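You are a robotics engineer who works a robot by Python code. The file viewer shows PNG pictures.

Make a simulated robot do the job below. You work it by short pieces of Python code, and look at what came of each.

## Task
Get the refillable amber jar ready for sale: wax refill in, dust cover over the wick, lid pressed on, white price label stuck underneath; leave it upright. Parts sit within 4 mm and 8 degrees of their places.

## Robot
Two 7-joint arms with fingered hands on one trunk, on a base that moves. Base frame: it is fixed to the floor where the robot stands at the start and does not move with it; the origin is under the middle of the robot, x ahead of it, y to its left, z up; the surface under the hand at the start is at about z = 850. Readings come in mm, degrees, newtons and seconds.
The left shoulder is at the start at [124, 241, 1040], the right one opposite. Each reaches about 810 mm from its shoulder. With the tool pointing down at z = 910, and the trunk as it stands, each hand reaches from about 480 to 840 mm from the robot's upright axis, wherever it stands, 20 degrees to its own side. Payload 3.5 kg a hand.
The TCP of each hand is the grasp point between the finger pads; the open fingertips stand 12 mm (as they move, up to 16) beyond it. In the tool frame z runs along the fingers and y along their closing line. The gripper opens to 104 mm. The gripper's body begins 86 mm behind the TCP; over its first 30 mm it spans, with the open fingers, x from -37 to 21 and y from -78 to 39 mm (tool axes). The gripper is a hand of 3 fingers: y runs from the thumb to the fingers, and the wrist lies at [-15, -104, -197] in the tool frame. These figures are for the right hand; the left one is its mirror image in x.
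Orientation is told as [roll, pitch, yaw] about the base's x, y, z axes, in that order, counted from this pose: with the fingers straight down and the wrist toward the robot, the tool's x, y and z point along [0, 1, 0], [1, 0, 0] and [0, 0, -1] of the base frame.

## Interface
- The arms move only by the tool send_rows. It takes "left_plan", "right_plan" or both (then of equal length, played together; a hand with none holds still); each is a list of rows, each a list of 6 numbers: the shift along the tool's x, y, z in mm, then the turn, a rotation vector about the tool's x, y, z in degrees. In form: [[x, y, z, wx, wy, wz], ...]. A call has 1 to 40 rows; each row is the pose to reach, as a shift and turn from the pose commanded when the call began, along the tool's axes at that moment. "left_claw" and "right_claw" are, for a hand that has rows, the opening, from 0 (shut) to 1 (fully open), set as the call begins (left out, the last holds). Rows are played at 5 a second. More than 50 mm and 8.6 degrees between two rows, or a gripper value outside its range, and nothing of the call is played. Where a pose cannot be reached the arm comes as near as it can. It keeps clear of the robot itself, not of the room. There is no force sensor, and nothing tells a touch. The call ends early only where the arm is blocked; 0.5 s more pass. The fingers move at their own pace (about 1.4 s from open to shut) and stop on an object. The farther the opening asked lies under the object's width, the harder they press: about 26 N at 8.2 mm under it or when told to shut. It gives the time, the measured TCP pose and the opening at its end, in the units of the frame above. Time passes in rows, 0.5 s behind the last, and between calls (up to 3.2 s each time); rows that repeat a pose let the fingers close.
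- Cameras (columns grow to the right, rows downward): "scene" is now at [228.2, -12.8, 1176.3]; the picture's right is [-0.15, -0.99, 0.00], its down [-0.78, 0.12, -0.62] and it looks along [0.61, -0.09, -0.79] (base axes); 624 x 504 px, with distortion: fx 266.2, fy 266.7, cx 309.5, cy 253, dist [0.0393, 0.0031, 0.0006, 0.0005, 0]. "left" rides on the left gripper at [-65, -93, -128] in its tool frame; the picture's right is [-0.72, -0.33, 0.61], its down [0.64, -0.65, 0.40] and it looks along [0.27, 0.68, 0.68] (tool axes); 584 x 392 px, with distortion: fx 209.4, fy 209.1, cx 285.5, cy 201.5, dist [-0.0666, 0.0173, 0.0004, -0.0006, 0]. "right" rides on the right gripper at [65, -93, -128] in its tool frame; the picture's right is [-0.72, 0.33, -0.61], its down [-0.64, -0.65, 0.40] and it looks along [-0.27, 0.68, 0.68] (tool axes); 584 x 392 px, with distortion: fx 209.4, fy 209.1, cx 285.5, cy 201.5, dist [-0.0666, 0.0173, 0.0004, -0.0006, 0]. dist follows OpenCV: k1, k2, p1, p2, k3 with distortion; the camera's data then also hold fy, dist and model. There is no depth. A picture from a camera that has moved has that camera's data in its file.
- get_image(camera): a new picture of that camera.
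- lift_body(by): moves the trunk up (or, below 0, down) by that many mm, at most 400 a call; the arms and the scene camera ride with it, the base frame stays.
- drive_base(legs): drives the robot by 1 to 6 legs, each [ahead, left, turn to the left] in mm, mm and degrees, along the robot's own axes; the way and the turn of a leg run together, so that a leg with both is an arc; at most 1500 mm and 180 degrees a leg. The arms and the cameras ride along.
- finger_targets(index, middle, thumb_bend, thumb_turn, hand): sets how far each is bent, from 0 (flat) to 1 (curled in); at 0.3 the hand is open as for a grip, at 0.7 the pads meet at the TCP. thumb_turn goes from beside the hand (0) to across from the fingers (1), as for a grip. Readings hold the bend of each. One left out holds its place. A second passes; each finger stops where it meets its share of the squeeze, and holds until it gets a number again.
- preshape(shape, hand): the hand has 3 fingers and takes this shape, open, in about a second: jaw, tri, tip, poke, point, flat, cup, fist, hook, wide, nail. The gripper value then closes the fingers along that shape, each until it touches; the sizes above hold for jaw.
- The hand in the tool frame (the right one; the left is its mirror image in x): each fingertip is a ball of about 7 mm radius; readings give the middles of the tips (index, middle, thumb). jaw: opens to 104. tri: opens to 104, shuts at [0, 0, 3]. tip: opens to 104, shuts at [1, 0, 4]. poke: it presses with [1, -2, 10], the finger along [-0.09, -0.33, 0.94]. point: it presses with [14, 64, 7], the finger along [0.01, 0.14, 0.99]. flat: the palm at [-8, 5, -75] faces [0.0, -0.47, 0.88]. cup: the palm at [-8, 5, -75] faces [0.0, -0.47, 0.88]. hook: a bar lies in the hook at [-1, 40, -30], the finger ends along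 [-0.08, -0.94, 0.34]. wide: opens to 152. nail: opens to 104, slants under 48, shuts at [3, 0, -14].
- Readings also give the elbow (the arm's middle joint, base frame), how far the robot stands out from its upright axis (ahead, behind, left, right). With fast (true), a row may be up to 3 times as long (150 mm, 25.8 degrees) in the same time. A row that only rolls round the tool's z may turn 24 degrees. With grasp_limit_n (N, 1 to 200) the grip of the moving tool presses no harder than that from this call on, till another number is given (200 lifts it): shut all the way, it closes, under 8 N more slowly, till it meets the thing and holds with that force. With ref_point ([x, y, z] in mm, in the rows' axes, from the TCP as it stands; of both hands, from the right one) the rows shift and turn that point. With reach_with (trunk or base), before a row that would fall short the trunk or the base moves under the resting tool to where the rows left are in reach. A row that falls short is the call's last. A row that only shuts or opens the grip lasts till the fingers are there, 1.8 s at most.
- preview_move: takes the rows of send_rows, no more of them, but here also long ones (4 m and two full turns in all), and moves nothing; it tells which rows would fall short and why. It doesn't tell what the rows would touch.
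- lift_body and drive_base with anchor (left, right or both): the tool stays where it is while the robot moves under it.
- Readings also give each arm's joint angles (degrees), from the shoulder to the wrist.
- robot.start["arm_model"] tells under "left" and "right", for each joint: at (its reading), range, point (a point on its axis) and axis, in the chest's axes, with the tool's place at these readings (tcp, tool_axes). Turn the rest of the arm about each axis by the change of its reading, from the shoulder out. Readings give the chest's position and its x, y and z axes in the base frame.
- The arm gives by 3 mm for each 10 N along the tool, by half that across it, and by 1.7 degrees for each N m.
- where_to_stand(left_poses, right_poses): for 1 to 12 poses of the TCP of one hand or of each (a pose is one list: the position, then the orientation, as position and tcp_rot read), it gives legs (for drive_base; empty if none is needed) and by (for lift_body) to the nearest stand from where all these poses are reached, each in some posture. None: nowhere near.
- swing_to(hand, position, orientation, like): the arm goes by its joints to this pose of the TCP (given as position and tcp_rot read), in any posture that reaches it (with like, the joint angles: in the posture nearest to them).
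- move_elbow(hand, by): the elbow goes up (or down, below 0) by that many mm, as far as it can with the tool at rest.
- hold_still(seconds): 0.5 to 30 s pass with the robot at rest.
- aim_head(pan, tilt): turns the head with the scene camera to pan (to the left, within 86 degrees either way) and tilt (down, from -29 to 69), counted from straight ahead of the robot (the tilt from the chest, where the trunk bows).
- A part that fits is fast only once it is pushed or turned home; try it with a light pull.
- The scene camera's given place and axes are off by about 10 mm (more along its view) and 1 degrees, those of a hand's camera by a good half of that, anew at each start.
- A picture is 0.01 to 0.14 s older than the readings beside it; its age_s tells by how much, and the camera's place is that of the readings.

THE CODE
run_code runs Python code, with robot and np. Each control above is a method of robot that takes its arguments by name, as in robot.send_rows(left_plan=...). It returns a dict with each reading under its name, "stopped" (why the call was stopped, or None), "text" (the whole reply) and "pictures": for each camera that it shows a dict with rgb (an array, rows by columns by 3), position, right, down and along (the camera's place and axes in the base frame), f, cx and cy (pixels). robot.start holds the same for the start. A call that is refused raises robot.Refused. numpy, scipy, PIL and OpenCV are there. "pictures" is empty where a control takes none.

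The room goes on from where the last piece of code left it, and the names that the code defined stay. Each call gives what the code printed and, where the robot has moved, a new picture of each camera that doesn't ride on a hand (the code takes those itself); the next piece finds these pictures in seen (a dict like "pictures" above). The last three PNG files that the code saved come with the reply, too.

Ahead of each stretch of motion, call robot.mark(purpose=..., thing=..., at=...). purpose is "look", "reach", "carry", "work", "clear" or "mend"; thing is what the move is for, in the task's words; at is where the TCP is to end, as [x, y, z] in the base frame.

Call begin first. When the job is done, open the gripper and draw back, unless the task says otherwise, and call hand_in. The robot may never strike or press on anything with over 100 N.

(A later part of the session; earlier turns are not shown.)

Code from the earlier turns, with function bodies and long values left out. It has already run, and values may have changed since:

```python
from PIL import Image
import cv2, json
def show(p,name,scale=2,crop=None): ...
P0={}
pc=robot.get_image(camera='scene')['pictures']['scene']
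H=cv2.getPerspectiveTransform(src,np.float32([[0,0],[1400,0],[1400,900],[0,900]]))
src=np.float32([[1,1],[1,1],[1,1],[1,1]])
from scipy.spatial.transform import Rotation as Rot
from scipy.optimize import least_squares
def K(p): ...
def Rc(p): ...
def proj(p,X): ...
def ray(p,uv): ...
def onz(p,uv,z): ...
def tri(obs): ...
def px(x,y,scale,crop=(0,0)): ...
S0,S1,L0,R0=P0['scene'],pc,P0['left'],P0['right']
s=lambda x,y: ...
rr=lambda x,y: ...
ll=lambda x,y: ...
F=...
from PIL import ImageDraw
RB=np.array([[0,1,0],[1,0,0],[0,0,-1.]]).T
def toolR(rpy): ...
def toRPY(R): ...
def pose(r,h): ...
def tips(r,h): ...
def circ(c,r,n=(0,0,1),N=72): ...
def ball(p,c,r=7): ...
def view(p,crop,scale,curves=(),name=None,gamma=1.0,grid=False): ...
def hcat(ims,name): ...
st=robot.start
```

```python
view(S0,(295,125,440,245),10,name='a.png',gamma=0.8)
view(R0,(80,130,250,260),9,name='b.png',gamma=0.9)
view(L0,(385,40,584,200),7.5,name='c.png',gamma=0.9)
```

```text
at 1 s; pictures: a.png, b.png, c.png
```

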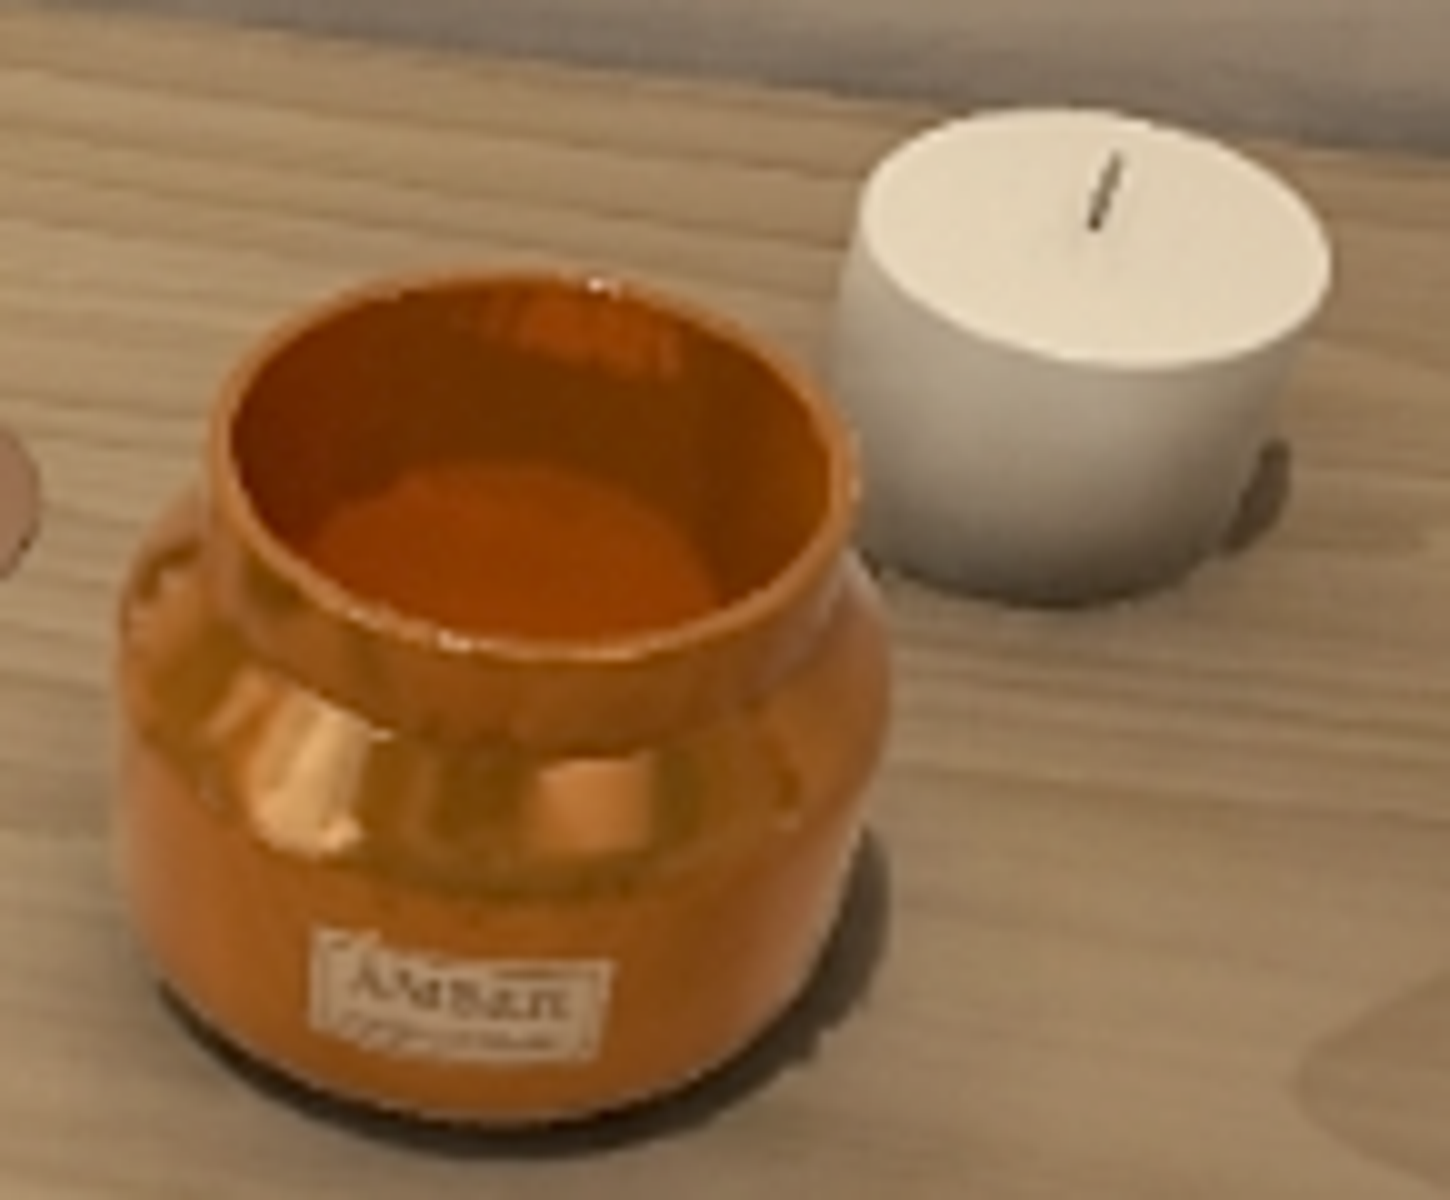

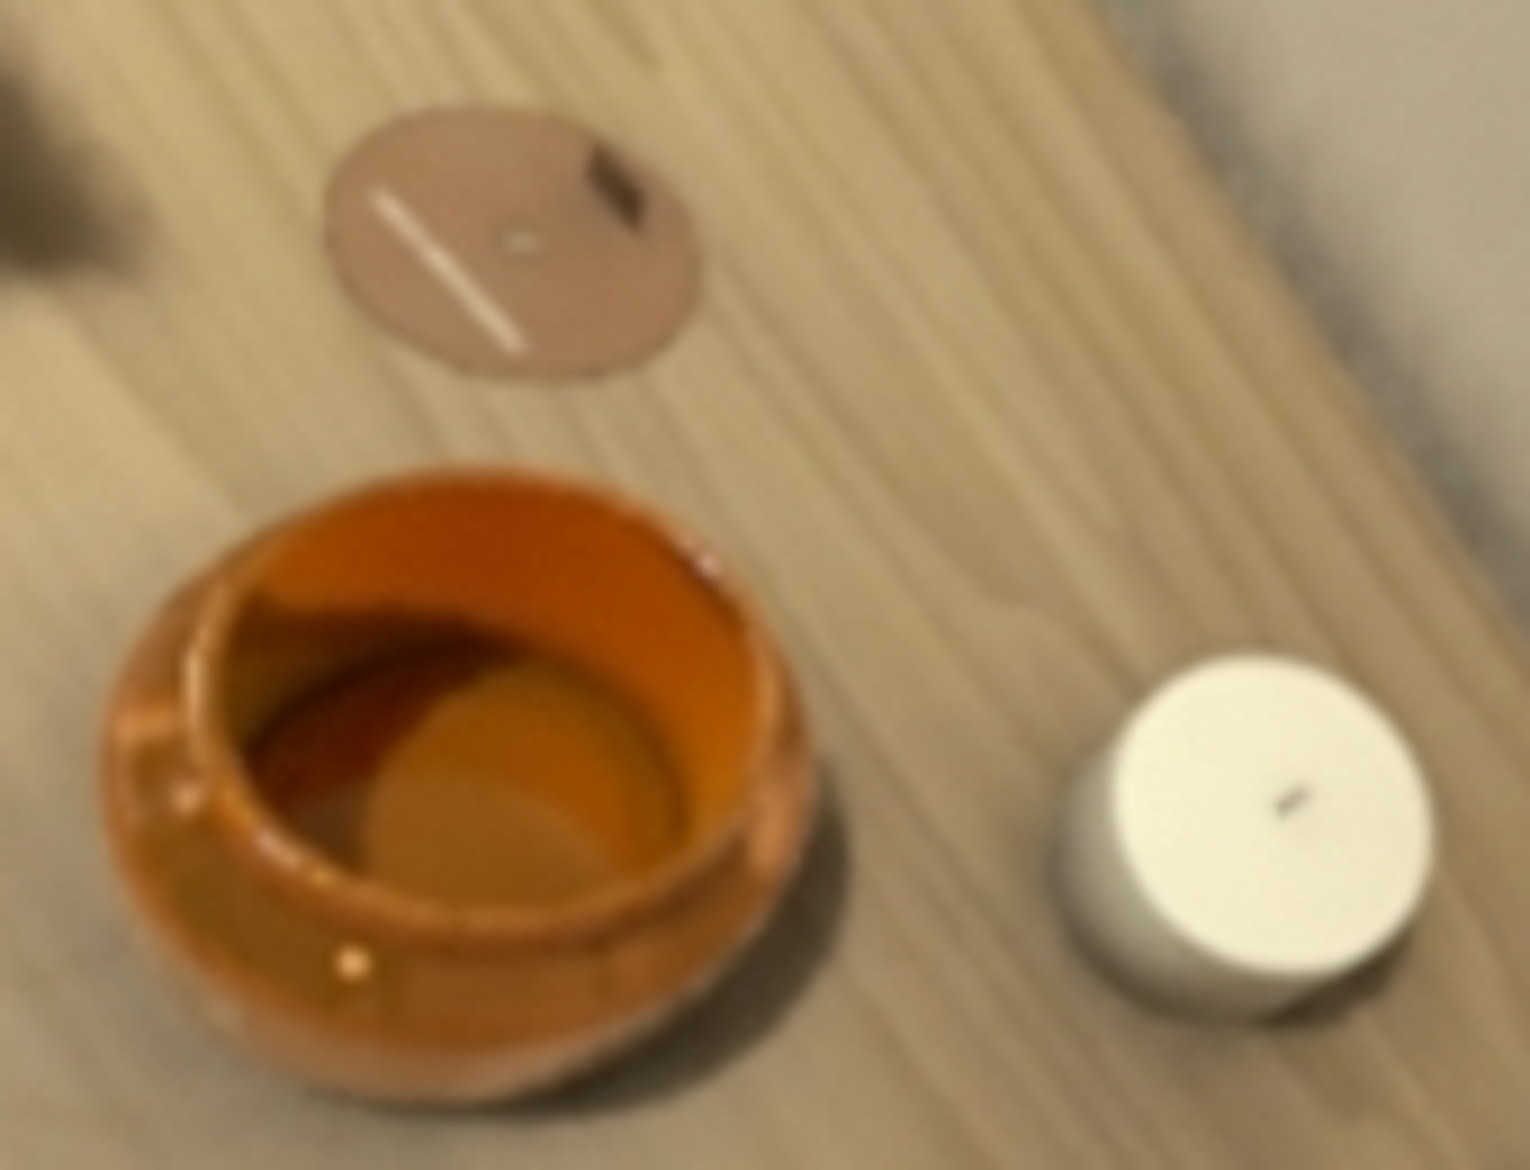

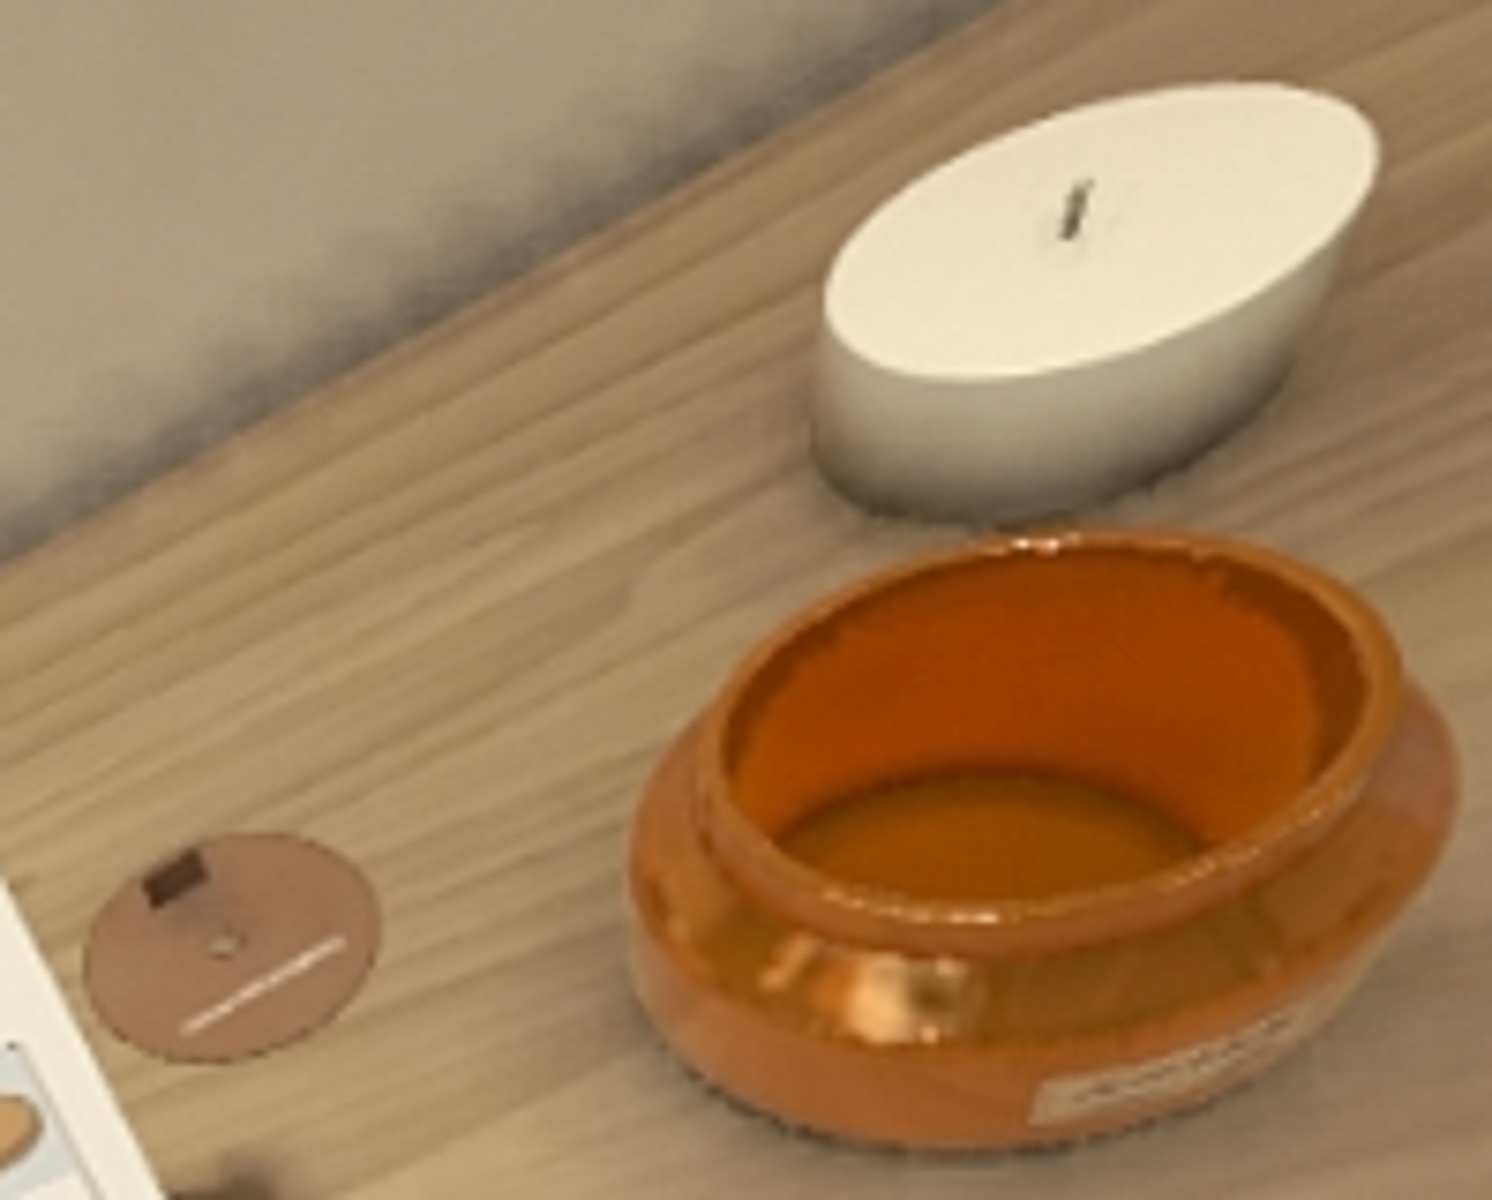

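```python
PICS={'S0':(S0,'scene'),'S1':(S1,'scene'),'L0':(L0,'left'),'R0':(R0,'right')}
PAR={} # name -> [value, prior mean, sigma]
def par(n,v,sig=1e3): 
    v=np.atleast_1d(np.array(v,float)); PAR[n]=[v.copy(),v.copy(),np.ones(len(v))*sig]
for c,sg,sa in(('scene',[6,6,10],0.7),('left',4,0.45),('right',4,0.45)):
    par('m_'+c,np.zeros(6)); PAR['m_'+c][2]=np.r_[np.ones(3)*sg,np.ones(3)*sa]
def addpic(n,p,cam,sig=(1,1,1,.1,.1,.1)):
    PICS[n]=(p,cam); par('e_'+n,np.zeros(6)); PAR['e_'+n][2]=np.array(sig,float)
for n,(p,c) in list(PICS.items()): addpic(n,p,c)
def corr(p,m):
    R=Rc(p); q=dict(p); q['position']=p['position']+m[:3]@R
    R2=Rot.from_rotvec(np.radians(m[3:])).as_matrix().T@R
    q['right'],q['down'],q['along']=R2; return q
def V(): return {k:(v[0] if len(v[0])>1 else v[0][0]) for k,v in PAR.items()}
def cam(n,v=None):
    v=v or V(); p,c=PICS[n]; return corr(p,v['m_'+c]+v['e_'+n])
OBS=[] # (tag,pic,kind,fn,uv,sigma)
def opt(tag,pic,fn,uv,sig=0.6): OBS.append((tag,pic,'p',fn,np.array(uv,float),sig))
def ocirc(tag,pic,fn,uv,sig=0.5): OBS.append((tag,pic,'c',fn,np.array(uv,float),sig))
def ocyl(tag,pic,fn,uv,sig=0.7): OBS.append((tag,pic,'y',fn,np.array(uv,float),sig))
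def polyd(q,uv):
    a=q[:-1];d=q[1:]-a;w=uv[:,None]-a[None];t=np.clip((w*d).sum(2)/(d*d).sum(1),0,1)
    e=w-t[...,None]*d;ds=np.linalg.norm(e,axis=2);i=ds.argmin(1);k=np.arange(len(uv))
    sg=np.sign(d[i,0]*w[k,i,1]-d[i,1]*w[k,i,0]);return ds[k,i]*sg
def res1(o,v,C):
    tag,pic,kind,fn,uv,sig=o;p=C[pic]
    if kind=='p': return (proj(p,fn(v))-uv).ravel()
    if kind=='c': return polyd(proj(p,circ(*fn(v),N=96)),uv)
    if kind=='l': return polyd(proj(p,fn(v)),uv)
    if kind=='y':
        a=fn(v);c,r=np.array(a[0]),a[1];n=np.array(a[2] if len(a)>2 else [0,0,1.]);d=ray(p,uv);m=np.cross(d,n);m/=np.linalg.norm(m,axis=1)[:,None]
        return (np.abs(m@(c-p['position']))-r)*p['f']/np.linalg.norm(c-p['position'])
def solve(free=None,obs=None,verbose=True,pr=None):
    obs=OBS if obs is None else obs
    names=[k for k in PAR if free is None or k in free]; idx=np.cumsum([0]+[len(PAR[k][0]) for k in names])
    pics=set(o[1] for o in obs); v0=V()
    def unpack(x):
        v=dict(v0)
        for i,k in enumerate(names):
            a=x[idx[i]:idx[i+1]]; v[k]=a if len(a)>1 else a[0]
        return v
    mu=np.concatenate([PAR[k][1] for k in names]);sg=np.concatenate([PAR[k][2] for k in names])
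    def f(x):
        v=unpack(x);C={n:cam(n,v) for n in pics}
        return np.concatenate([res1(o,v,C)/o[5] for o in obs]+[(x-mu)/sg])
    sol=least_squares(f,np.concatenate([PAR[k][0] for k in names]),loss='soft_l1',f_scale=2,x_scale='jac',max_nfev=40)
    sd=np.sqrt(np.diag(np.linalg.pinv(sol.jac.T@sol.jac)))
    for i,k in enumerate(names):
        PAR[k][0]=sol.x[idx[i]:idx[i+1]].copy()
        if verbose and (pr is None or k in pr): print(k,PAR[k][0].round(2),'+-',sd[idx[i]:idx[i+1]].round(1))
    if verbose:
        v=V();C={n:cam(n,v) for n in pics}
        print('big res:',[(o[0],o[1],round(float(np.sqrt(np.mean(res1(o,v,C)**2))),2)) for o in obs if np.sqrt(np.mean(res1(o,v,C)**2))>1.3*o[5]])
def PX(pts,scale,crop): return (np.array(pts,float)+0.5)/scale-0.5+np.array(crop[:2])
par('zt',850,4)
par('jar',[540,-125]);par('jH',90);par('jRo',46);par('jRi',42);par('jRb',60);par('jF',8)
par('wax',[640,-245]);par('wH',55);par('wR',38);par('wk',14)
par('cov',[665,-18]);par('cR',37);par('lid',[385,-40]);par('lR',48);par('lH',14,5)
J=lambda v,h,k='jar':np.r_[v[k],v['zt']+h]
a=lambda p:PX(p,10,(295,125));b=lambda p:PX(p,9,(80,130));c=lambda p:PX(p,7.5,(385,40))
rimi=lambda v:(J(v,v['jH']),v['jRi']); rimo=lambda v:(J(v,v['jH']-1),v['jRo']); wtop=lambda v:(J(v,v['wH'],'wax'),v['wR']); wbot=lambda v:(J(v,0,'wax'),v['wR'])
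ocirc('rimi','S0',rimi,a([(230,440),(270,362),(350,308),(500,276),(660,305),(780,385),(834,480),(790,575),(700,625),(580,644),(420,622),(300,555)]))
ocirc('rimo','S0',rimo,a([(208,440),(260,345),(360,287),(520,262),(700,305),(810,385),(860,480)]))
ocirc('rimi','L0',rimi,c([(722,765),(780,660),(900,585),(1100,546),(1280,580),(1366,680),(1310,780),(1160,865),(980,902),(830,885)]))
ocirc('rimo','L0',rimo,c([(790,622),(920,557),(1120,527),(1290,556),(1400,660)]))
ocirc('rimi','R0',rimi,b([(215,700),(240,610),(600,498),(720,600),(757,710),(720,830),(620,895),(500,912),(350,875),(250,790)]),0.7)
ocirc('rimo','R0',rimo,b([(350,487),(480,464),(600,482),(700,545)]),0.7)
flo=lambda v:(J(v,v['jF']),v['jRi'])
ocirc('floor','S0',flo,a([(310,545),(400,480),(520,458),(640,495),(715,585)]),0.8)
ocirc('floor','L0',flo,c([(790,840),(880,785),(1000,765),(1120,790),(1200,845)]),0.8)
ocirc('floor','R0',flo,b([(250,750),(340,675),(470,640),(590,670),(660,740),(688,830)]),0.8)
ocyl('body','S0',lambda v:(J(v,30),v['jRb']),a([(113,700),(117,830),(885,730),(850,850)]))
ocyl('body','L0',lambda v:(J(v,30),v['jRb']),c([(628,900),(630,950),(1420,895),(1370,960)]))
ocirc('wtop','S0',wtop,a([(862,215),(920,135),(1060,109),(1200,140),(1300,205),(1332,270),(1280,340),(1150,368),(1000,343),(900,283)]))
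ocirc('wtop','L0',wtop,c([(825,305),(880,210),(1020,125),(1230,82),(1345,105),(1381,160),(1320,252),(1160,345),(970,380),(860,358)]))
ocirc('wtop','R0',wtop,b([(1113,800),(1150,697),(1250,655),(1370,705),(1432,830),(1390,935),(1290,972),(1170,920)]))
ocirc('wbot','S0',wbot,a([(900,572),(980,598),(1060,606),(1150,592),(1210,560)]),0.8)
ocirc('wbot','L0',wbot,c([(820,470),(870,510),(960,525),(1150,485),(1260,410)]),0.8)
ocirc('wbot','R0',wbot,b([(1058,870),(1085,945),(1150,1003),(1230,1022)]),0.8)
for n,f_,p1,p2 in(('S0',a,(1095,230),(1119,152)),('L0',c,(1069,240),(1084,180)),('R0',b,(1278,810),(1308,790))):
    opt('wickb',n,lambda v:J(v,v['wH'],'wax'),f_([p1])); opt('wickt',n,lambda v:J(v,v['wH']+v['wk'],'wax'),f_([p2]))
cv_=lambda v:(J(v,0.7,'cov'),v['cR'])
ocirc('cov','L0',cv_,c([(83,970),(120,890),(260,832),(350,858),(382,920),(340,1010),(210,1063),(115,1035)]))
ocirc('cov','R0',cv_,b([(324,225),(370,135),(470,106),(580,122),(680,195),(702,275),(650,360),(550,384),(420,358),(345,295)]))
ocirc('cov','S0',cv_,PX([(486,530),(520,482),(670,482),(696,522),(660,573),(585,593),(510,570)],5,(160,70)))
ocirc('cov','S1',cv_,PX([(1123,705),(1160,681),(1235,705),(1257,742),(1220,767),(1160,752)],2.5,(0,0)),0.8)
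opt('hole','L0',lambda v:J(v,.7,'cov'),c([(226,945)]));opt('hole','R0',lambda v:J(v,.7,'cov'),b([(521,241)]));opt('hole','S0',lambda v:J(v,.7,'cov'),[s(591,525)]);opt('hole','S1',lambda v:J(v,.7,'cov'),[px(1189,720,2.5)],0.8)
nm={id(S0):'S0',id(S1):'S1',id(L0):'L0',id(R0):'R0'}
for k in ['white','teal','blk_top_far_r','card_br','card_tr','card_bl','cardfoot']:
    par(k,tri(F[k])[0])
    for p,uv in F[k]: opt(k,nm[id(p)],lambda v,k=k:v[k],[uv],0.7)
for k in ['blk_bot_near_r','table_fr','table_nl']:
    par(k,tri(F[k])[0][:2])
    for p,uv in F[k]: opt(k,nm[id(p)],lambda v,k=k:J(v,0,k),[uv],1.0)
# fingertips (ball centres as seen)
tl,tr=tips(st,'left'),tips(st,'right')
opt('tips','L0',lambda v:tl,PX([(280,205),(208,272),(560,945)],6,(230,160)),2)
opt('tips','R0',lambda v:tr,PX([(437,180),(503,248),(150,905)],6,(220,160)),2)
opt('tips','S1',lambda v:tl,PX([(913,445),(775,455),(275,465)],9,(270,0)),2)
solve()
```

```text
m_scene [ 1.41  1.94  4.1  -0.75  0.49 -0.33] +- [1.5 1.7 1.4 0.2 0.2 0.2]
m_left [-0.61 -5.58 -2.86 -0.15 -0.36  0.38] +- [1.4 1.5 1.6 0.2 0.2 0.2]
m_right [ 4.15  1.75 -3.91 -0.72  0.    0.29] +- [1.5 1.7 1.9 0.3 0.3 0.2]
e_S0 [-0.36  0.83  0.01 -0.07  0.02 -0.  ] +- [0.9 1.  0.9 0.1 0.1 0.1]
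e_S1 [ 0.4  -0.76  0.03  0.05 -0.01 -0.  ] +- [0.9 1.  0.9 0.1 0.1 0.1]
e_L0 [-0.04 -0.29 -0.17 -0.01 -0.02  0.02] +- [1.  1.  1.  0.1 0.1 0.1]
e_R0 [ 0.23  0.11 -0.22 -0.03  0.    0.01] +- [1.  1.  1.  0.1 0.1 0.1]
zt [849.23] +- [2.5]
jar [ 545.64 -120.36] +- [1.8 1.1]
jH [89.89] +- [1.1]
jRo [47.17] +- [0.4]
jRi [42.48] +- [0.3]
jRb [59.68] +- [0.6]
jF [27.79] +- [4.]
wax [ 647.74 -255.22] +- [2.5 1.7]
wH [50.48] +- [0.7]
wR [41.75] +- [0.3]
wk [15.6] +- [0.8]
cov [671.22 -22.68] +- [2.7 1.2]
cR [41.14] +- [0.3]
lid [385. -40.] +- [1000. 1000.]
lR [48.] +- [1000.]
lH [14.] +- [5.]
white [800.11 122.79 923.3 ] +- [4.4 2.  3. ]
teal [821.9  195.78 923.72] +- [5.3 3.1 4.3]
blk_top_far_r [877.97  58.74 920.76] +- [5.2 1.9 3.1]
card_br [409.81 113.05 856.71] +- [1.7 1.3 2.9]
card_tr [ 552.17   64.45 1115.42] +- [1.9 0.9 1.3]
card_bl [547.   514.55 851.79] +- [3.9 6.5 5.6]
cardfoot [591.58  51.92 850.95] +- [2.9 1.4 3.1]
blk_bot_near_r [808.47  81.13] +- [4.3 2.2]
table_fr [ 724.18 -435.2 ] +- [3.7 3.3]
table_nl [577.41 889.24] +- [4.6 9. ]
big res: [('floor', 'S0', 12.71), ('floor', 'L0', 5.02), ('floor', 'R0', 2.29)]
at 1 s; pictures: none, as the robot has not moved
```

```python
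par('jRf',50)
OBS=[(o[0],o[1],o[2],(lambda v:(J(v,v['jF']),v['jRf'])) if o[0]=='floor' else o[3],o[4],o[5]) for o in OBS]
solve()
view(S0,(260,262,365,360),10,name='a.png',gamma=0.8)
hcat([view(S0,(165,78,245,150),9,gamma=0.6),view(R0,(88,20,185,110),8,gamma=0.7)],'b.png')
hcat([view(L0,(280,125,360,195),10,gamma=0.7),view(L0,(520,220,584,320),7,gamma=0.7)],'c.png')
```

```text
m_scene [ 1.51  2.88  4.44 -0.58  0.47 -0.34] +- [1.5 1.7 1.4 0.2 0.2 0.2]
m_left [-0.55 -5.44 -3.26 -0.09 -0.44  0.43] +- [1.4 1.5 1.6 0.2 0.2 0.2]
m_right [ 4.22  2.1  -3.5  -0.65 -0.05  0.33] +- [1.5 1.7 1.9 0.3 0.3 0.2]
e_S0 [-0.38  0.87  0.19 -0.06  0.    0.  ] +- [0.9 1.  0.9 0.1 0.1 0.1]
e_S1 [ 0.42 -0.77 -0.15  0.05  0.01 -0.01] +- [0.9 1.  0.9 0.1 0.1 0.1]
e_L0 [-0.03 -0.28 -0.19 -0.   -0.02  0.02] +- [1.  1.  1.  0.1 0.1 0.1]
e_R0 [ 0.24  0.13 -0.2  -0.03 -0.    0.02] +- [1.  1.  1.  0.1 0.1 0.1]
zt [849.9] +- [2.5]
jar [ 545.84 -120.24] +- [1.8 1. ]
jH [89.16] +- [1.1]
jRo [47.21] +- [0.4]
jRi [42.76] +- [0.3]
jRb [59.67] +- [0.6]
jF [63.19] +- [1.6]
wax [ 647.51 -254.62] +- [2.5 1.7]
wH [50.44] +- [0.7]
wR [41.7] +- [0.3]
wk [15.58] +- [0.8]
cov [671.19 -22.39] +- [2.7 1.2]
cR [41.11] +- [0.3]
lid [385. -40.] +- [1000. 1000.]
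lR [48.] +- [1000.]
lH [14.] +- [5.]
white [799.91 122.89 924.22] +- [4.4 2.  3. ]
teal [821.71 195.85 924.64] +- [5.3 3.1 4.3]
blk_top_far_r [877.46  58.89 921.94] +- [5.2 1.9 3. ]
card_br [410.26 113.24 856.29] +- [1.7 1.3 2.9]
card_tr [ 552.42   64.35 1115.3 ] +- [1.9 0.9 1.3]
card_bl [547.76 515.4  852.  ] +- [3.9 6.5 5.6]
cardfoot [591.62  52.09 851.47] +- [2.9 1.4 3.1]
blk_bot_near_r [808.7   81.43] +- [4.3 2.2]
table_fr [ 723.86 -434.32] +- [3.7 3.3]
table_nl [578.36 890.8 ] +- [4.6 9.1]
jRf [30.63] +- [0.7]
big res: [('floor', 'S0', 1.19), ('floor', 'L0', 8.16), ('floor', 'R0', 3.97)]
at 1 s; pictures: a.png, b.png, c.png
```

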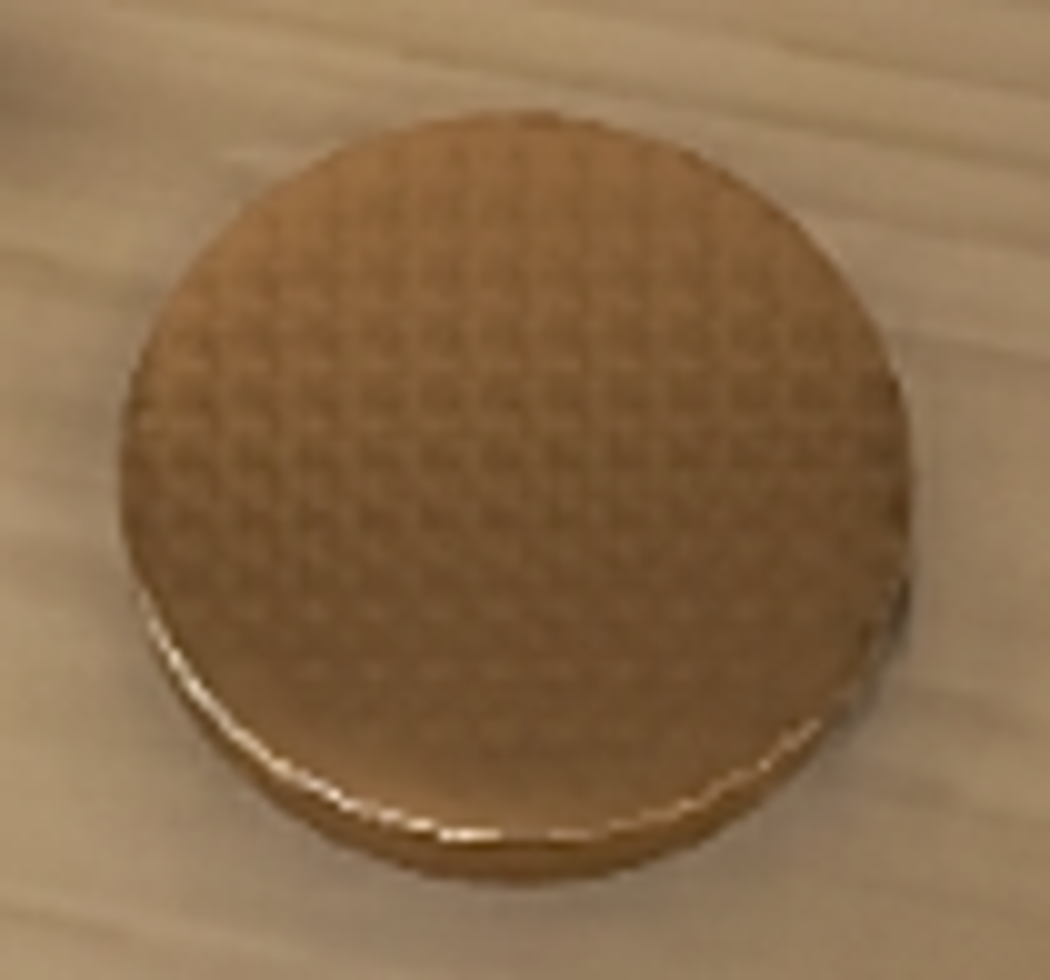

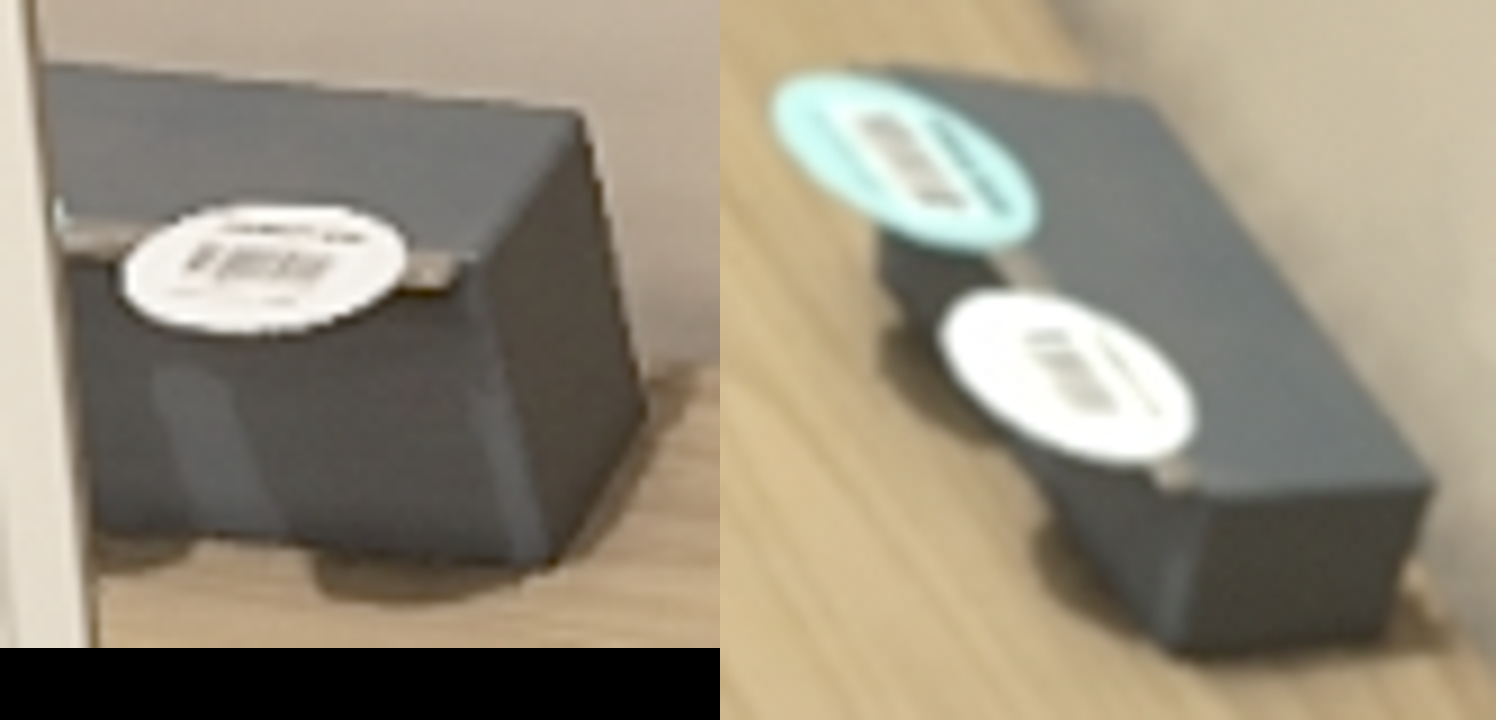

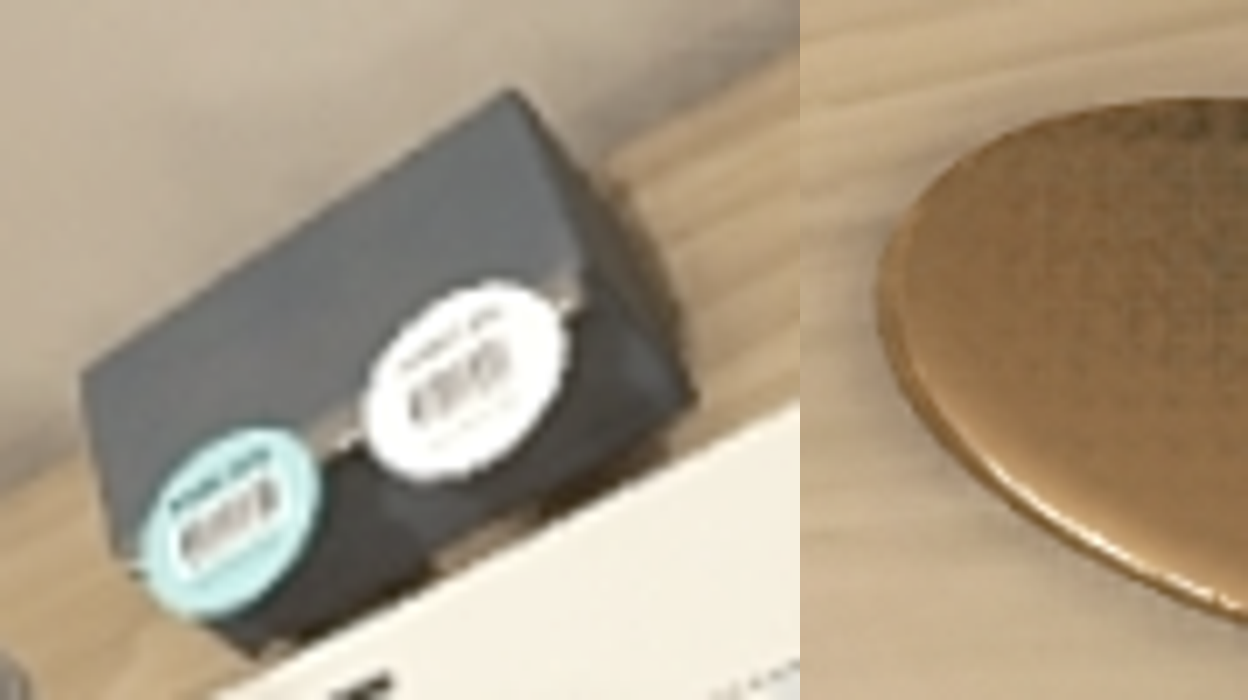

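```python
OBS=[o for o in OBS if not(o[0]=='floor' and o[1]=='S0')]
PAR['jF'][0][:]=10;PAR['jRf'][0][:]=48
ltop=lambda v:(J(v,v['lH']-0.7,'lid'),v['lR']);lbot=lambda v:(J(v,0.3,'lid'),v['lR'])
a=lambda p:PX(p,10,(260,262))
ocirc('lidt','S0',ltop,a([(120,470),(165,300),(300,170),(520,108),(730,165),(860,300),(913,480),(820,725),(680,812),(520,840),(350,808),(200,700)]))
ocirc('lidb','S0',lbot,a([(220,760),(340,845),(520,886),(700,845),(810,770)]))
c=lambda p:PX(np.array(p)-[800,0],7,(520,220))
ocirc('lidt','L0',ltop,c([(960,160),(1070,112),(1220,96),(1000,485),(1110,560),(1220,610)]))
ocirc('lidb','L0',lbot,c([(877,300),(900,390),(990,500)]))
ocirc('lidt','S1',ltop,PX([(1060,1068),(1120,1043),(1200,1070),(1280,1150),(1330,1240)],2.5,(0,0)),0.8)
par('labR',28)
lab=lambda v:(v['white'],v['labR'])
ocirc('lab','S0',lab,PX([(123,280),(170,228),(300,203),(385,220),(408,255),(360,308),(240,336),(150,317)],9,(165,78)))
ocirc('lab','R0',lab,PX(np.array([(943,340),(965,298),(1020,289),(1120,322),(1194,405),(1170,453),(1120,463),(1020,432)])-[720,0],8,(88,20)))
ocirc('lab','L0',lab,PX([(364,405),(400,328),(490,282),(550,300),(568,350),(525,440),(440,480),(385,460)],10,(280,125)))
solve(pr=['zt','jar','jH','jRo','jRi','jRb','jF','jRf','wax','wH','wR','cR','lid','lR','lH','white','labR','teal','m_scene','m_left','m_right'])
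v=V()
print('block top',onz(cam('S0'),PX([(578,112),(480,255),(455,290),(60,253),(460,255),(50,62)],9,(165,78)),v['white'][2]-1).round(0))
print(onz(cam('R0'),PX(np.array([(1435,482),(1205,500),(1165,492),(1195,480),(1145,100),(890,63)])-[720,0],8,(88,20)),v['white'][2]-1).round(0))
print(onz(cam('L0'),PX([(510,87),(585,270),(582,305),(80,378),(112,560),(130,577)],10,(280,125)),v['white'][2]-1).round(0))
print('table',onz(cam('S0'),[[0,376],[250,425],[500,492],[561,500],[243,119],[464,142]],v['zt']).round(0))
print('card tl',onz(cam('S1'),px(636,222,2.5),1115).round(0))
```

```text
m_scene [ 2.26  2.16  4.35 -0.68  0.39 -0.39] +- [1.4 1.5 1.3 0.2 0.2 0.2]
m_left [-0.59 -5.48 -3.   -0.16 -0.4   0.39] +- [1.4 1.5 1.6 0.2 0.2 0.2]
m_right [ 4.24  2.42 -3.27 -0.57 -0.07  0.18] +- [1.5 1.6 1.9 0.3 0.3 0.2]
zt [849.75] +- [2.3]
jar [ 546.02 -120.37] +- [1.7 1. ]
jH [89.11] +- [0.9]
jRo [47.18] +- [0.3]
jRi [42.8] +- [0.3]
jRb [59.74] +- [0.6]
jF [14.19] +- [2.8]
wax [ 647.66 -254.62] +- [2.4 1.6]
wH [50.4] +- [0.7]
wR [41.71] +- [0.3]
cR [41.08] +- [0.3]
lid [377.29 -42.5 ] +- [1.4 1. ]
lR [49.97] +- [0.3]
lH [15.12] +- [1.]
white [800.46 123.28 923.57] +- [3.5 1.5 2.3]
teal [820.35 195.92 924.45] +- [5. 3. 4.]
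jRf [41.21] +- [1.2]
labR [30.22] +- [0.4]
big res: [('rimi', 'L0', 0.65)]
block top [[874.  60. 923.]
 [804.  79. 923.]
 [788.  84. 923.]
 [813. 168. 923.]
 [804.  83. 923.]
 [912. 184. 923.]]
[[874.  58. 923.]
 [799.  78. 923.]
 [791.  84. 923.]
 [803.  84. 923.]
 [918. 207. 923.]
 [849. 229. 923.]]
[[876.  60. 923.]
 [801.  82. 923.]
 [792.  89. 923.]
 [918. 211. 923.]
 [844. 232. 923.]
 [833. 230. 923.]]
table [[ 355.  297.  850.]
 [ 265.   37.  850.]
 [ 187. -181.  850.]
 [ 177. -229.  850.]
 [ 898.   44.  850.]
 [ 727. -436.  850.]]
card tl [[ 687.  460. 1115.]]
at 1 s; pictures: none, as the robot has not moved
```

```python
v=V()
br,trr,bl=v['card_br'],v['card_tr'],v['card_bl']
def rect(p,o,ex,ey,W,Hh,gamma=0.8):
    xs,ys=np.meshgrid(np.linspace(0,1,W),np.linspace(0,1,Hh))
    X=o+xs.reshape(-1,1)*ex+ys.reshape(-1,1)*ey
    uv=proj(p,X).astype(np.float32).reshape(Hh,W,2)
    im=cv2.remap(p['rgb'],uv[...,0],uv[...,1],cv2.INTER_LANCZOS4)
    return Image.fromarray((255*(im/255.)**gamma).astype(np.uint8))
ex=(br-bl);ey=(br-trr)
print(np.linalg.norm(ex),np.linalg.norm(ey))
hcat([rect(cam(n),bl-0.47*ey,0.28*ex,0.47*ey,600,710,1.3) for n in('L0','S1')],'a.png')
hcat([view(S0,(252,152,304,194),14,gamma=0.7),view(S1,(445,265,508,312),12,gamma=0.7)],'b.png')
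```

```text
424.4227553247814 299.0897926140507
at 1 s; pictures: a.png, b.png
```

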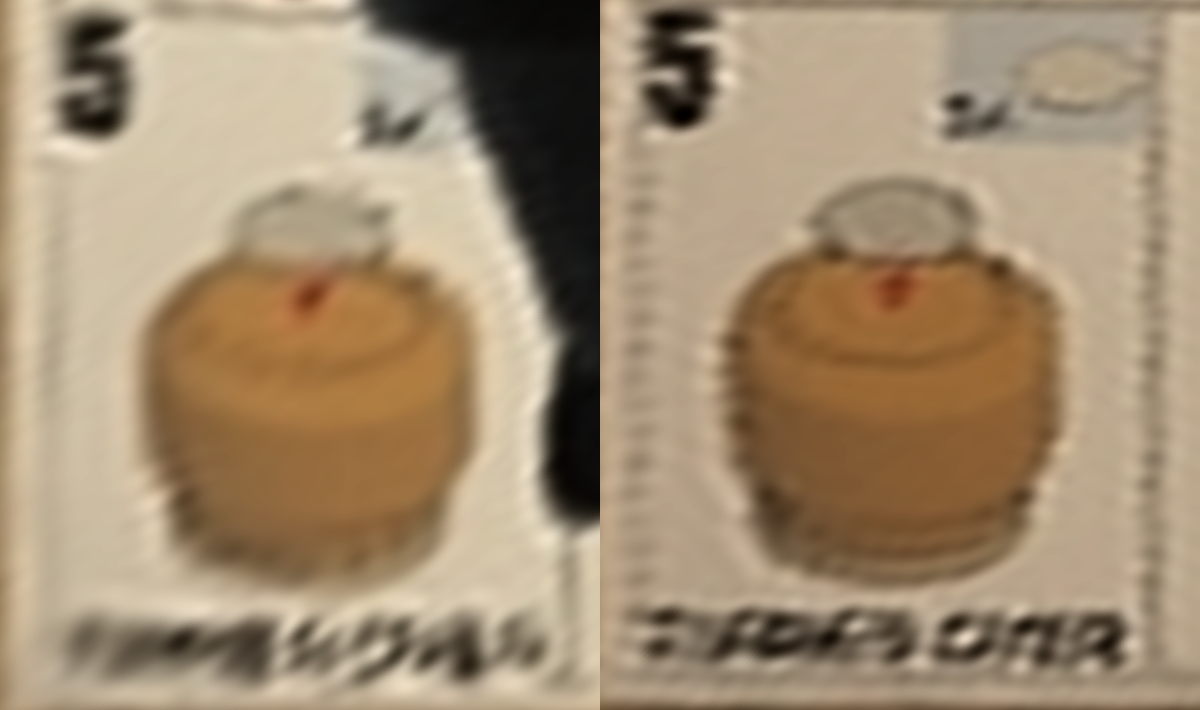

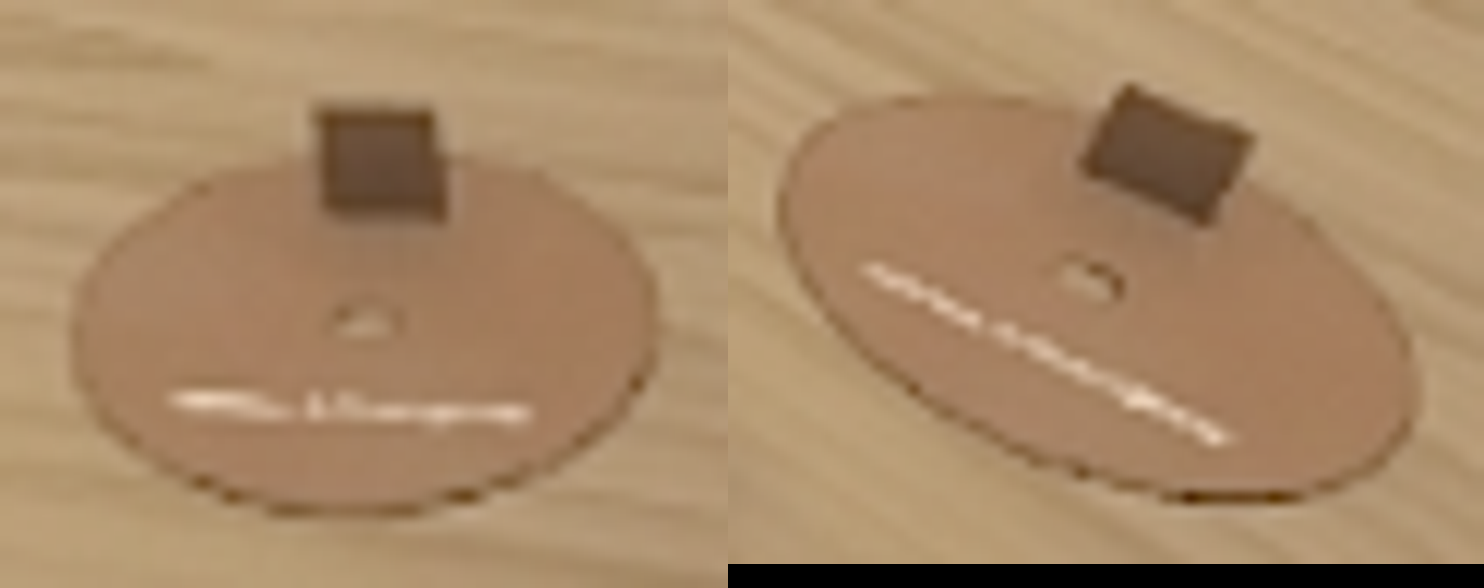

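```python
par('cYaw',-15);par('tr',28);par('tw',9);par('th',18)
def tabc(v,k='cov',z=1,yaw=None):
    a=np.radians(v['cYaw'] if yaw is None else yaw);u=np.array([np.cos(a),np.sin(a),0]);w=np.array([-np.sin(a),np.cos(a),0]);c=J(v,z,k)+u*v['tr']
    return np.array([c+w*v['tw']+[0,0,v['th']],c-w*v['tw']+[0,0,v['th']],c-w*v['tw'],c+w*v['tw']])
opt('tab','S0',tabc,PX([(312,104),(434,107),(450,222),(322,215)],14,(252,152)),.5)
opt('tab','S1',tabc,PX(np.array([(1127,84),(1256,135),(1212,230),(1080,167)])-[728,0],12,(445,265)),.5)
opt('tab','L0',tabc,PX([(140,878),(197,848),(211,880),(153,911)],7.5,(385,40)),.6)
solve(pr=['cYaw','tr','tw','th','cov'])
v=V()
print('text',onz(cam('S0'),PX([(172,400),(532,414)],14,(252,152)),v['zt']+1))
def hitcyl(p,uv,c,r):
    out=[]
    for d in ray(p,uv):
        o=p['position'][:2]-c;A=d[:2]@d[:2];B=o@d[:2];t=(-B-np.sqrt(B*B-A*(o@o-r*r)))/A;X=p['position']+t*d
        out.append((np.degrees(np.arctan2(c[1]-X[1],c[0]-X[0])),X[2]))
    return np.round(out,1)
print(hitcyl(cam('S0'),PX([(312,927),(615,962),(597,1060),(310,1030)],10,(295,125)),v['jar'],v['jRb']))
print(hitcyl(cam('S1'),PX([(1337,941),(1471,1028),(1442,1048),(1316,967)],2.5,(0,0)),v['jar'],v['jRb']))
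AM=st['arm_model']
def fk(h,q,full=False):
    m=AM[h];R=np.eye(3);t=np.zeros(3);pts=[];axs=[]
    for i in range(7):
        a=np.array(m['axis'][i]);p=np.array(m['point'][i]);pts.append(R@p+t);axs.append(R@a)
        Ri=Rot.from_rotvec(a/np.linalg.norm(a)*np.radians(q[i]-m['at'][i])).as_matrix()
        t=R@(p-Ri@p)+t;R=R@Ri
    out=(R@np.array(m['tcp'])+t,R@np.array(m['tool_axes']).T)
    return out+(np.array(pts),np.array(axs)) if full else out
def chest(r): return np.array(r['chest position']),np.array(r['chest axes']).T
def ik(h,p,R,q0,ch,w=0.02,qref=None):
    cp,cR=ch;pl=cR.T@(np.array(p)-cp);Rl=cR.T@R;lo,hi=np.array(AM[h]['range']).T
    qref=np.array(q0 if qref is None else qref)
    def f(q):
        t,Rr=fk(h,q);return np.r_[t-pl,np.degrees(Rot.from_matrix(Rr@Rl.T).as_rotvec())*3,w*(q-qref)]
    s=least_squares(f,np.clip(q0,lo+1,hi-1),bounds=(lo,hi));e=f(s.x)
    pts=fk(h,s.x,True)[2]@cR.T+cp
    return s.x,np.linalg.norm(e[:3]),np.linalg.norm(e[3:6])/3,pts
def rows_to(p0,R0_,poses):
    return [list(np.r_[R0_.T@(np.array(p)-p0),np.degrees(Rot.from_matrix(R0_.T@R).as_rotvec())].round(3)) for p,R in poses]
qR=np.array(st['right_joint angles']);CH=chest(st)
for nm_,p in (('wax',[648,-255,898]),('waxup',[648,-255,1010]),('jarup',[546,-120,1010]),('jar',[546,-120,950]),('cov',[698,-29,865]),('lid',[377,-42,862]),('lidup',[377,-42,960])):
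    for yaw in(-30,-15,0,20,45,70):
        q,e,ea,pts=ik('right',p,toolR([0,0,yaw]),qR,CH);print(nm_,yaw,q.round(0),round(e,1),round(ea,1),pts[3].round(0))
```

```text
cov [670.87 -22.01] +- [2.5 1.1]
cYaw [-9.89] +- [1.]
tr [23.82] +- [0.8]
tw [8.86] +- [0.3]
th [17.88] +- [0.7]
big res: [('rimi', 'L0', 0.65)]
text [[656.35913998   6.0057495  850.78174841]
 [646.79975767 -42.21818858 850.78174841]]
[[-39.4 893.9]
 [  3.9 894.1]
 [  4.3 873.1]
 [-38.4 872.5]]
[[-38.6 895.1]
 [  4.7 894.7]
 [  5.2 874.9]
 [-37.1 873.6]]
wax -30 [108.  42. -82.  96.  55. -94.  80.] 0.0 0.0 [ 367. -423. 1051.]
wax -15 [107.  47. -80.  98.  58. -85.  66.] 0.0 0.0 [ 352. -441. 1046.]
wax 0 [106.  50. -78.  98.  63. -76.  49.] 0.0 0.0 [ 340. -454. 1042.]
wax 20 [103.  52. -75.  94.  75. -68.  22.] 0.0 0.0 [ 331. -462. 1035.]
wax 45 [ 98.  49. -66.  83.  91. -71. -14.] 0.0 0.0 [ 340. -453. 1020.]
wax 70 [ 96.  41. -58.  66.  99. -85. -47.] 0.0 0.0 [ 367. -421. 1011.]
waxup -30 [ 121.   38.  -79.   88.   63. -102.   72.] 0.0 0.0 [ 370. -405. 1107.]
waxup -15 [119.  42. -76.  90.  67. -94.  58.] 0.0 0.0 [ 359. -424. 1099.]
waxup 0 [117.  45. -74.  90.  72. -87.  42.] 0.0 0.0 [ 351. -436. 1091.]
waxup 20 [114.  47. -69.  85.  81. -82.  18.] 0.0 0.0 [ 347. -443. 1080.]
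waxup 45 [110.  43. -61.  73.  93. -85. -14.] 0.0 0.0 [ 359. -431. 1069.]
waxup 70 [110.  35. -56.  55.  99. -97. -45.] 0.0 0.0 [ 384. -395. 1073.]
jarup -30 [ 125.   25.  -79.  105.   74. -115.  101.] 0.0 0.0 [ 393. -345. 1133.]
jarup -15 [ 122.   30.  -75.  109.   72. -108.   87.] 0.0 0.0 [ 387. -368. 1121.]
jarup 0 [ 120.   35.  -73.  112.   73. -100.   73.] 0.0 0.0 [ 379. -390. 1110.]
jarup 20 [117.  39. -69. 111.  78. -90.  51.] 0.0 0.0 [ 368. -412. 1095.]
jarup 45 [112.  41. -64. 106.  89. -82.  21.] 0.0 0.0 [ 365. -421. 1075.]
jarup 70 [107.  38. -57.  95. 100. -87. -10.] 0.0 0.0 [ 378. -406. 1055.]
jar -30 [ 116.   27.  -80.  111.   67. -114.  105.] 0.0 0.0 [ 402. -351. 1091.]
jar -15 [ 115.   32.  -78.  115.   65. -106.   91.] 0.0 0.0 [ 392. -376. 1084.]
jar 0 [113.  37. -76. 117.  66. -96.  76.] 0.0 0.0 [ 381. -399. 1076.]
jar 20 [111.  42. -73. 117.  71. -85.  54.] 0.0 0.0 [ 366. -423. 1065.]
jar 45 [106.  45. -68. 111.  84. -75.  22.] 0.0 0.0 [ 357. -435. 1049.]
jar 70 [101.  41. -61. 101.  97. -79. -11.] 0.0 0.0 [ 367. -422. 1028.]
cov -30 [109.  -1. -89.  56.  54. -90.  87.] 0.0 0.0 [ 425. -208. 1052.]
cov -15 [108.   5. -87.  65.  54. -83.  76.] 0.0 0.0 [ 427. -241. 1047.]
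cov 0 [106.  10. -85.  70.  56. -76.  62.] 0.0 0.0 [ 426. -267. 1041.]
cov 20 [104.  15. -81.  70.  63. -67.  38.] 0.0 0.0 [ 423. -290. 1032.]
cov 45 [101.  15. -74.  62.  78. -63.   1.] 0.0 0.0 [ 423. -291. 1019.]
cov 70 [101.   7. -64.  41.  90. -72. -41.] 0.0 0.0 [ 426. -251. 1019.]
lid -30 [ 118.    5.  -93.  133.   82. -115.  155.] 0.0 0.0 [ 422. -241. 1099.]
lid -15 [ 114.   10.  -90.  139.   73. -115.  139.] 0.0 0.0 [ 424. -264. 1078.]
lid 0 [ 106.   15.  -85.  144.   63. -115.  120.] 0.0 0.0 [ 423. -293. 1040.]
lid 20 [ 106.   23.  -83.  144.   61. -101.   96.] 6.1 2.5 [ 413. -334. 1042.]
lid 45 [102.  35. -79. 144.  63. -82.  64.] 5.0 2.0 [ 387. -390. 1023.]
lid 70 [ 97.  41. -76. 140.  74. -68.  30.] 0.0 0.0 [ 367. -420. 1007.]
lidup -30 [ 137.    9.  -85.  128.  100. -110.  146.] 0.0 0.0 [ 383. -260. 1196.]
lidup -15 [ 132.   13.  -80.  133.   92. -111.  133.] 0.0 0.0 [ 395. -281. 1171.]
lidup 0 [ 126.   18.  -75.  138.   85. -108.  117.] 0.0 0.0 [ 401. -306. 1146.]
lidup 20 [ 121.   25.  -70.  141.   81. -100.   94.] 0.0 0.0 [ 399. -344. 1117.]
lidup 45 [114.  34. -66. 141.  82. -86.  63.] 0.0 0.0 [ 386. -387. 1085.]
lidup 70 [107.  38. -62. 135.  92. -77.  30.] 0.0 0.0 [ 379. -405. 1056.]
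at 1 s; pictures: none, as the robot has not moved
```

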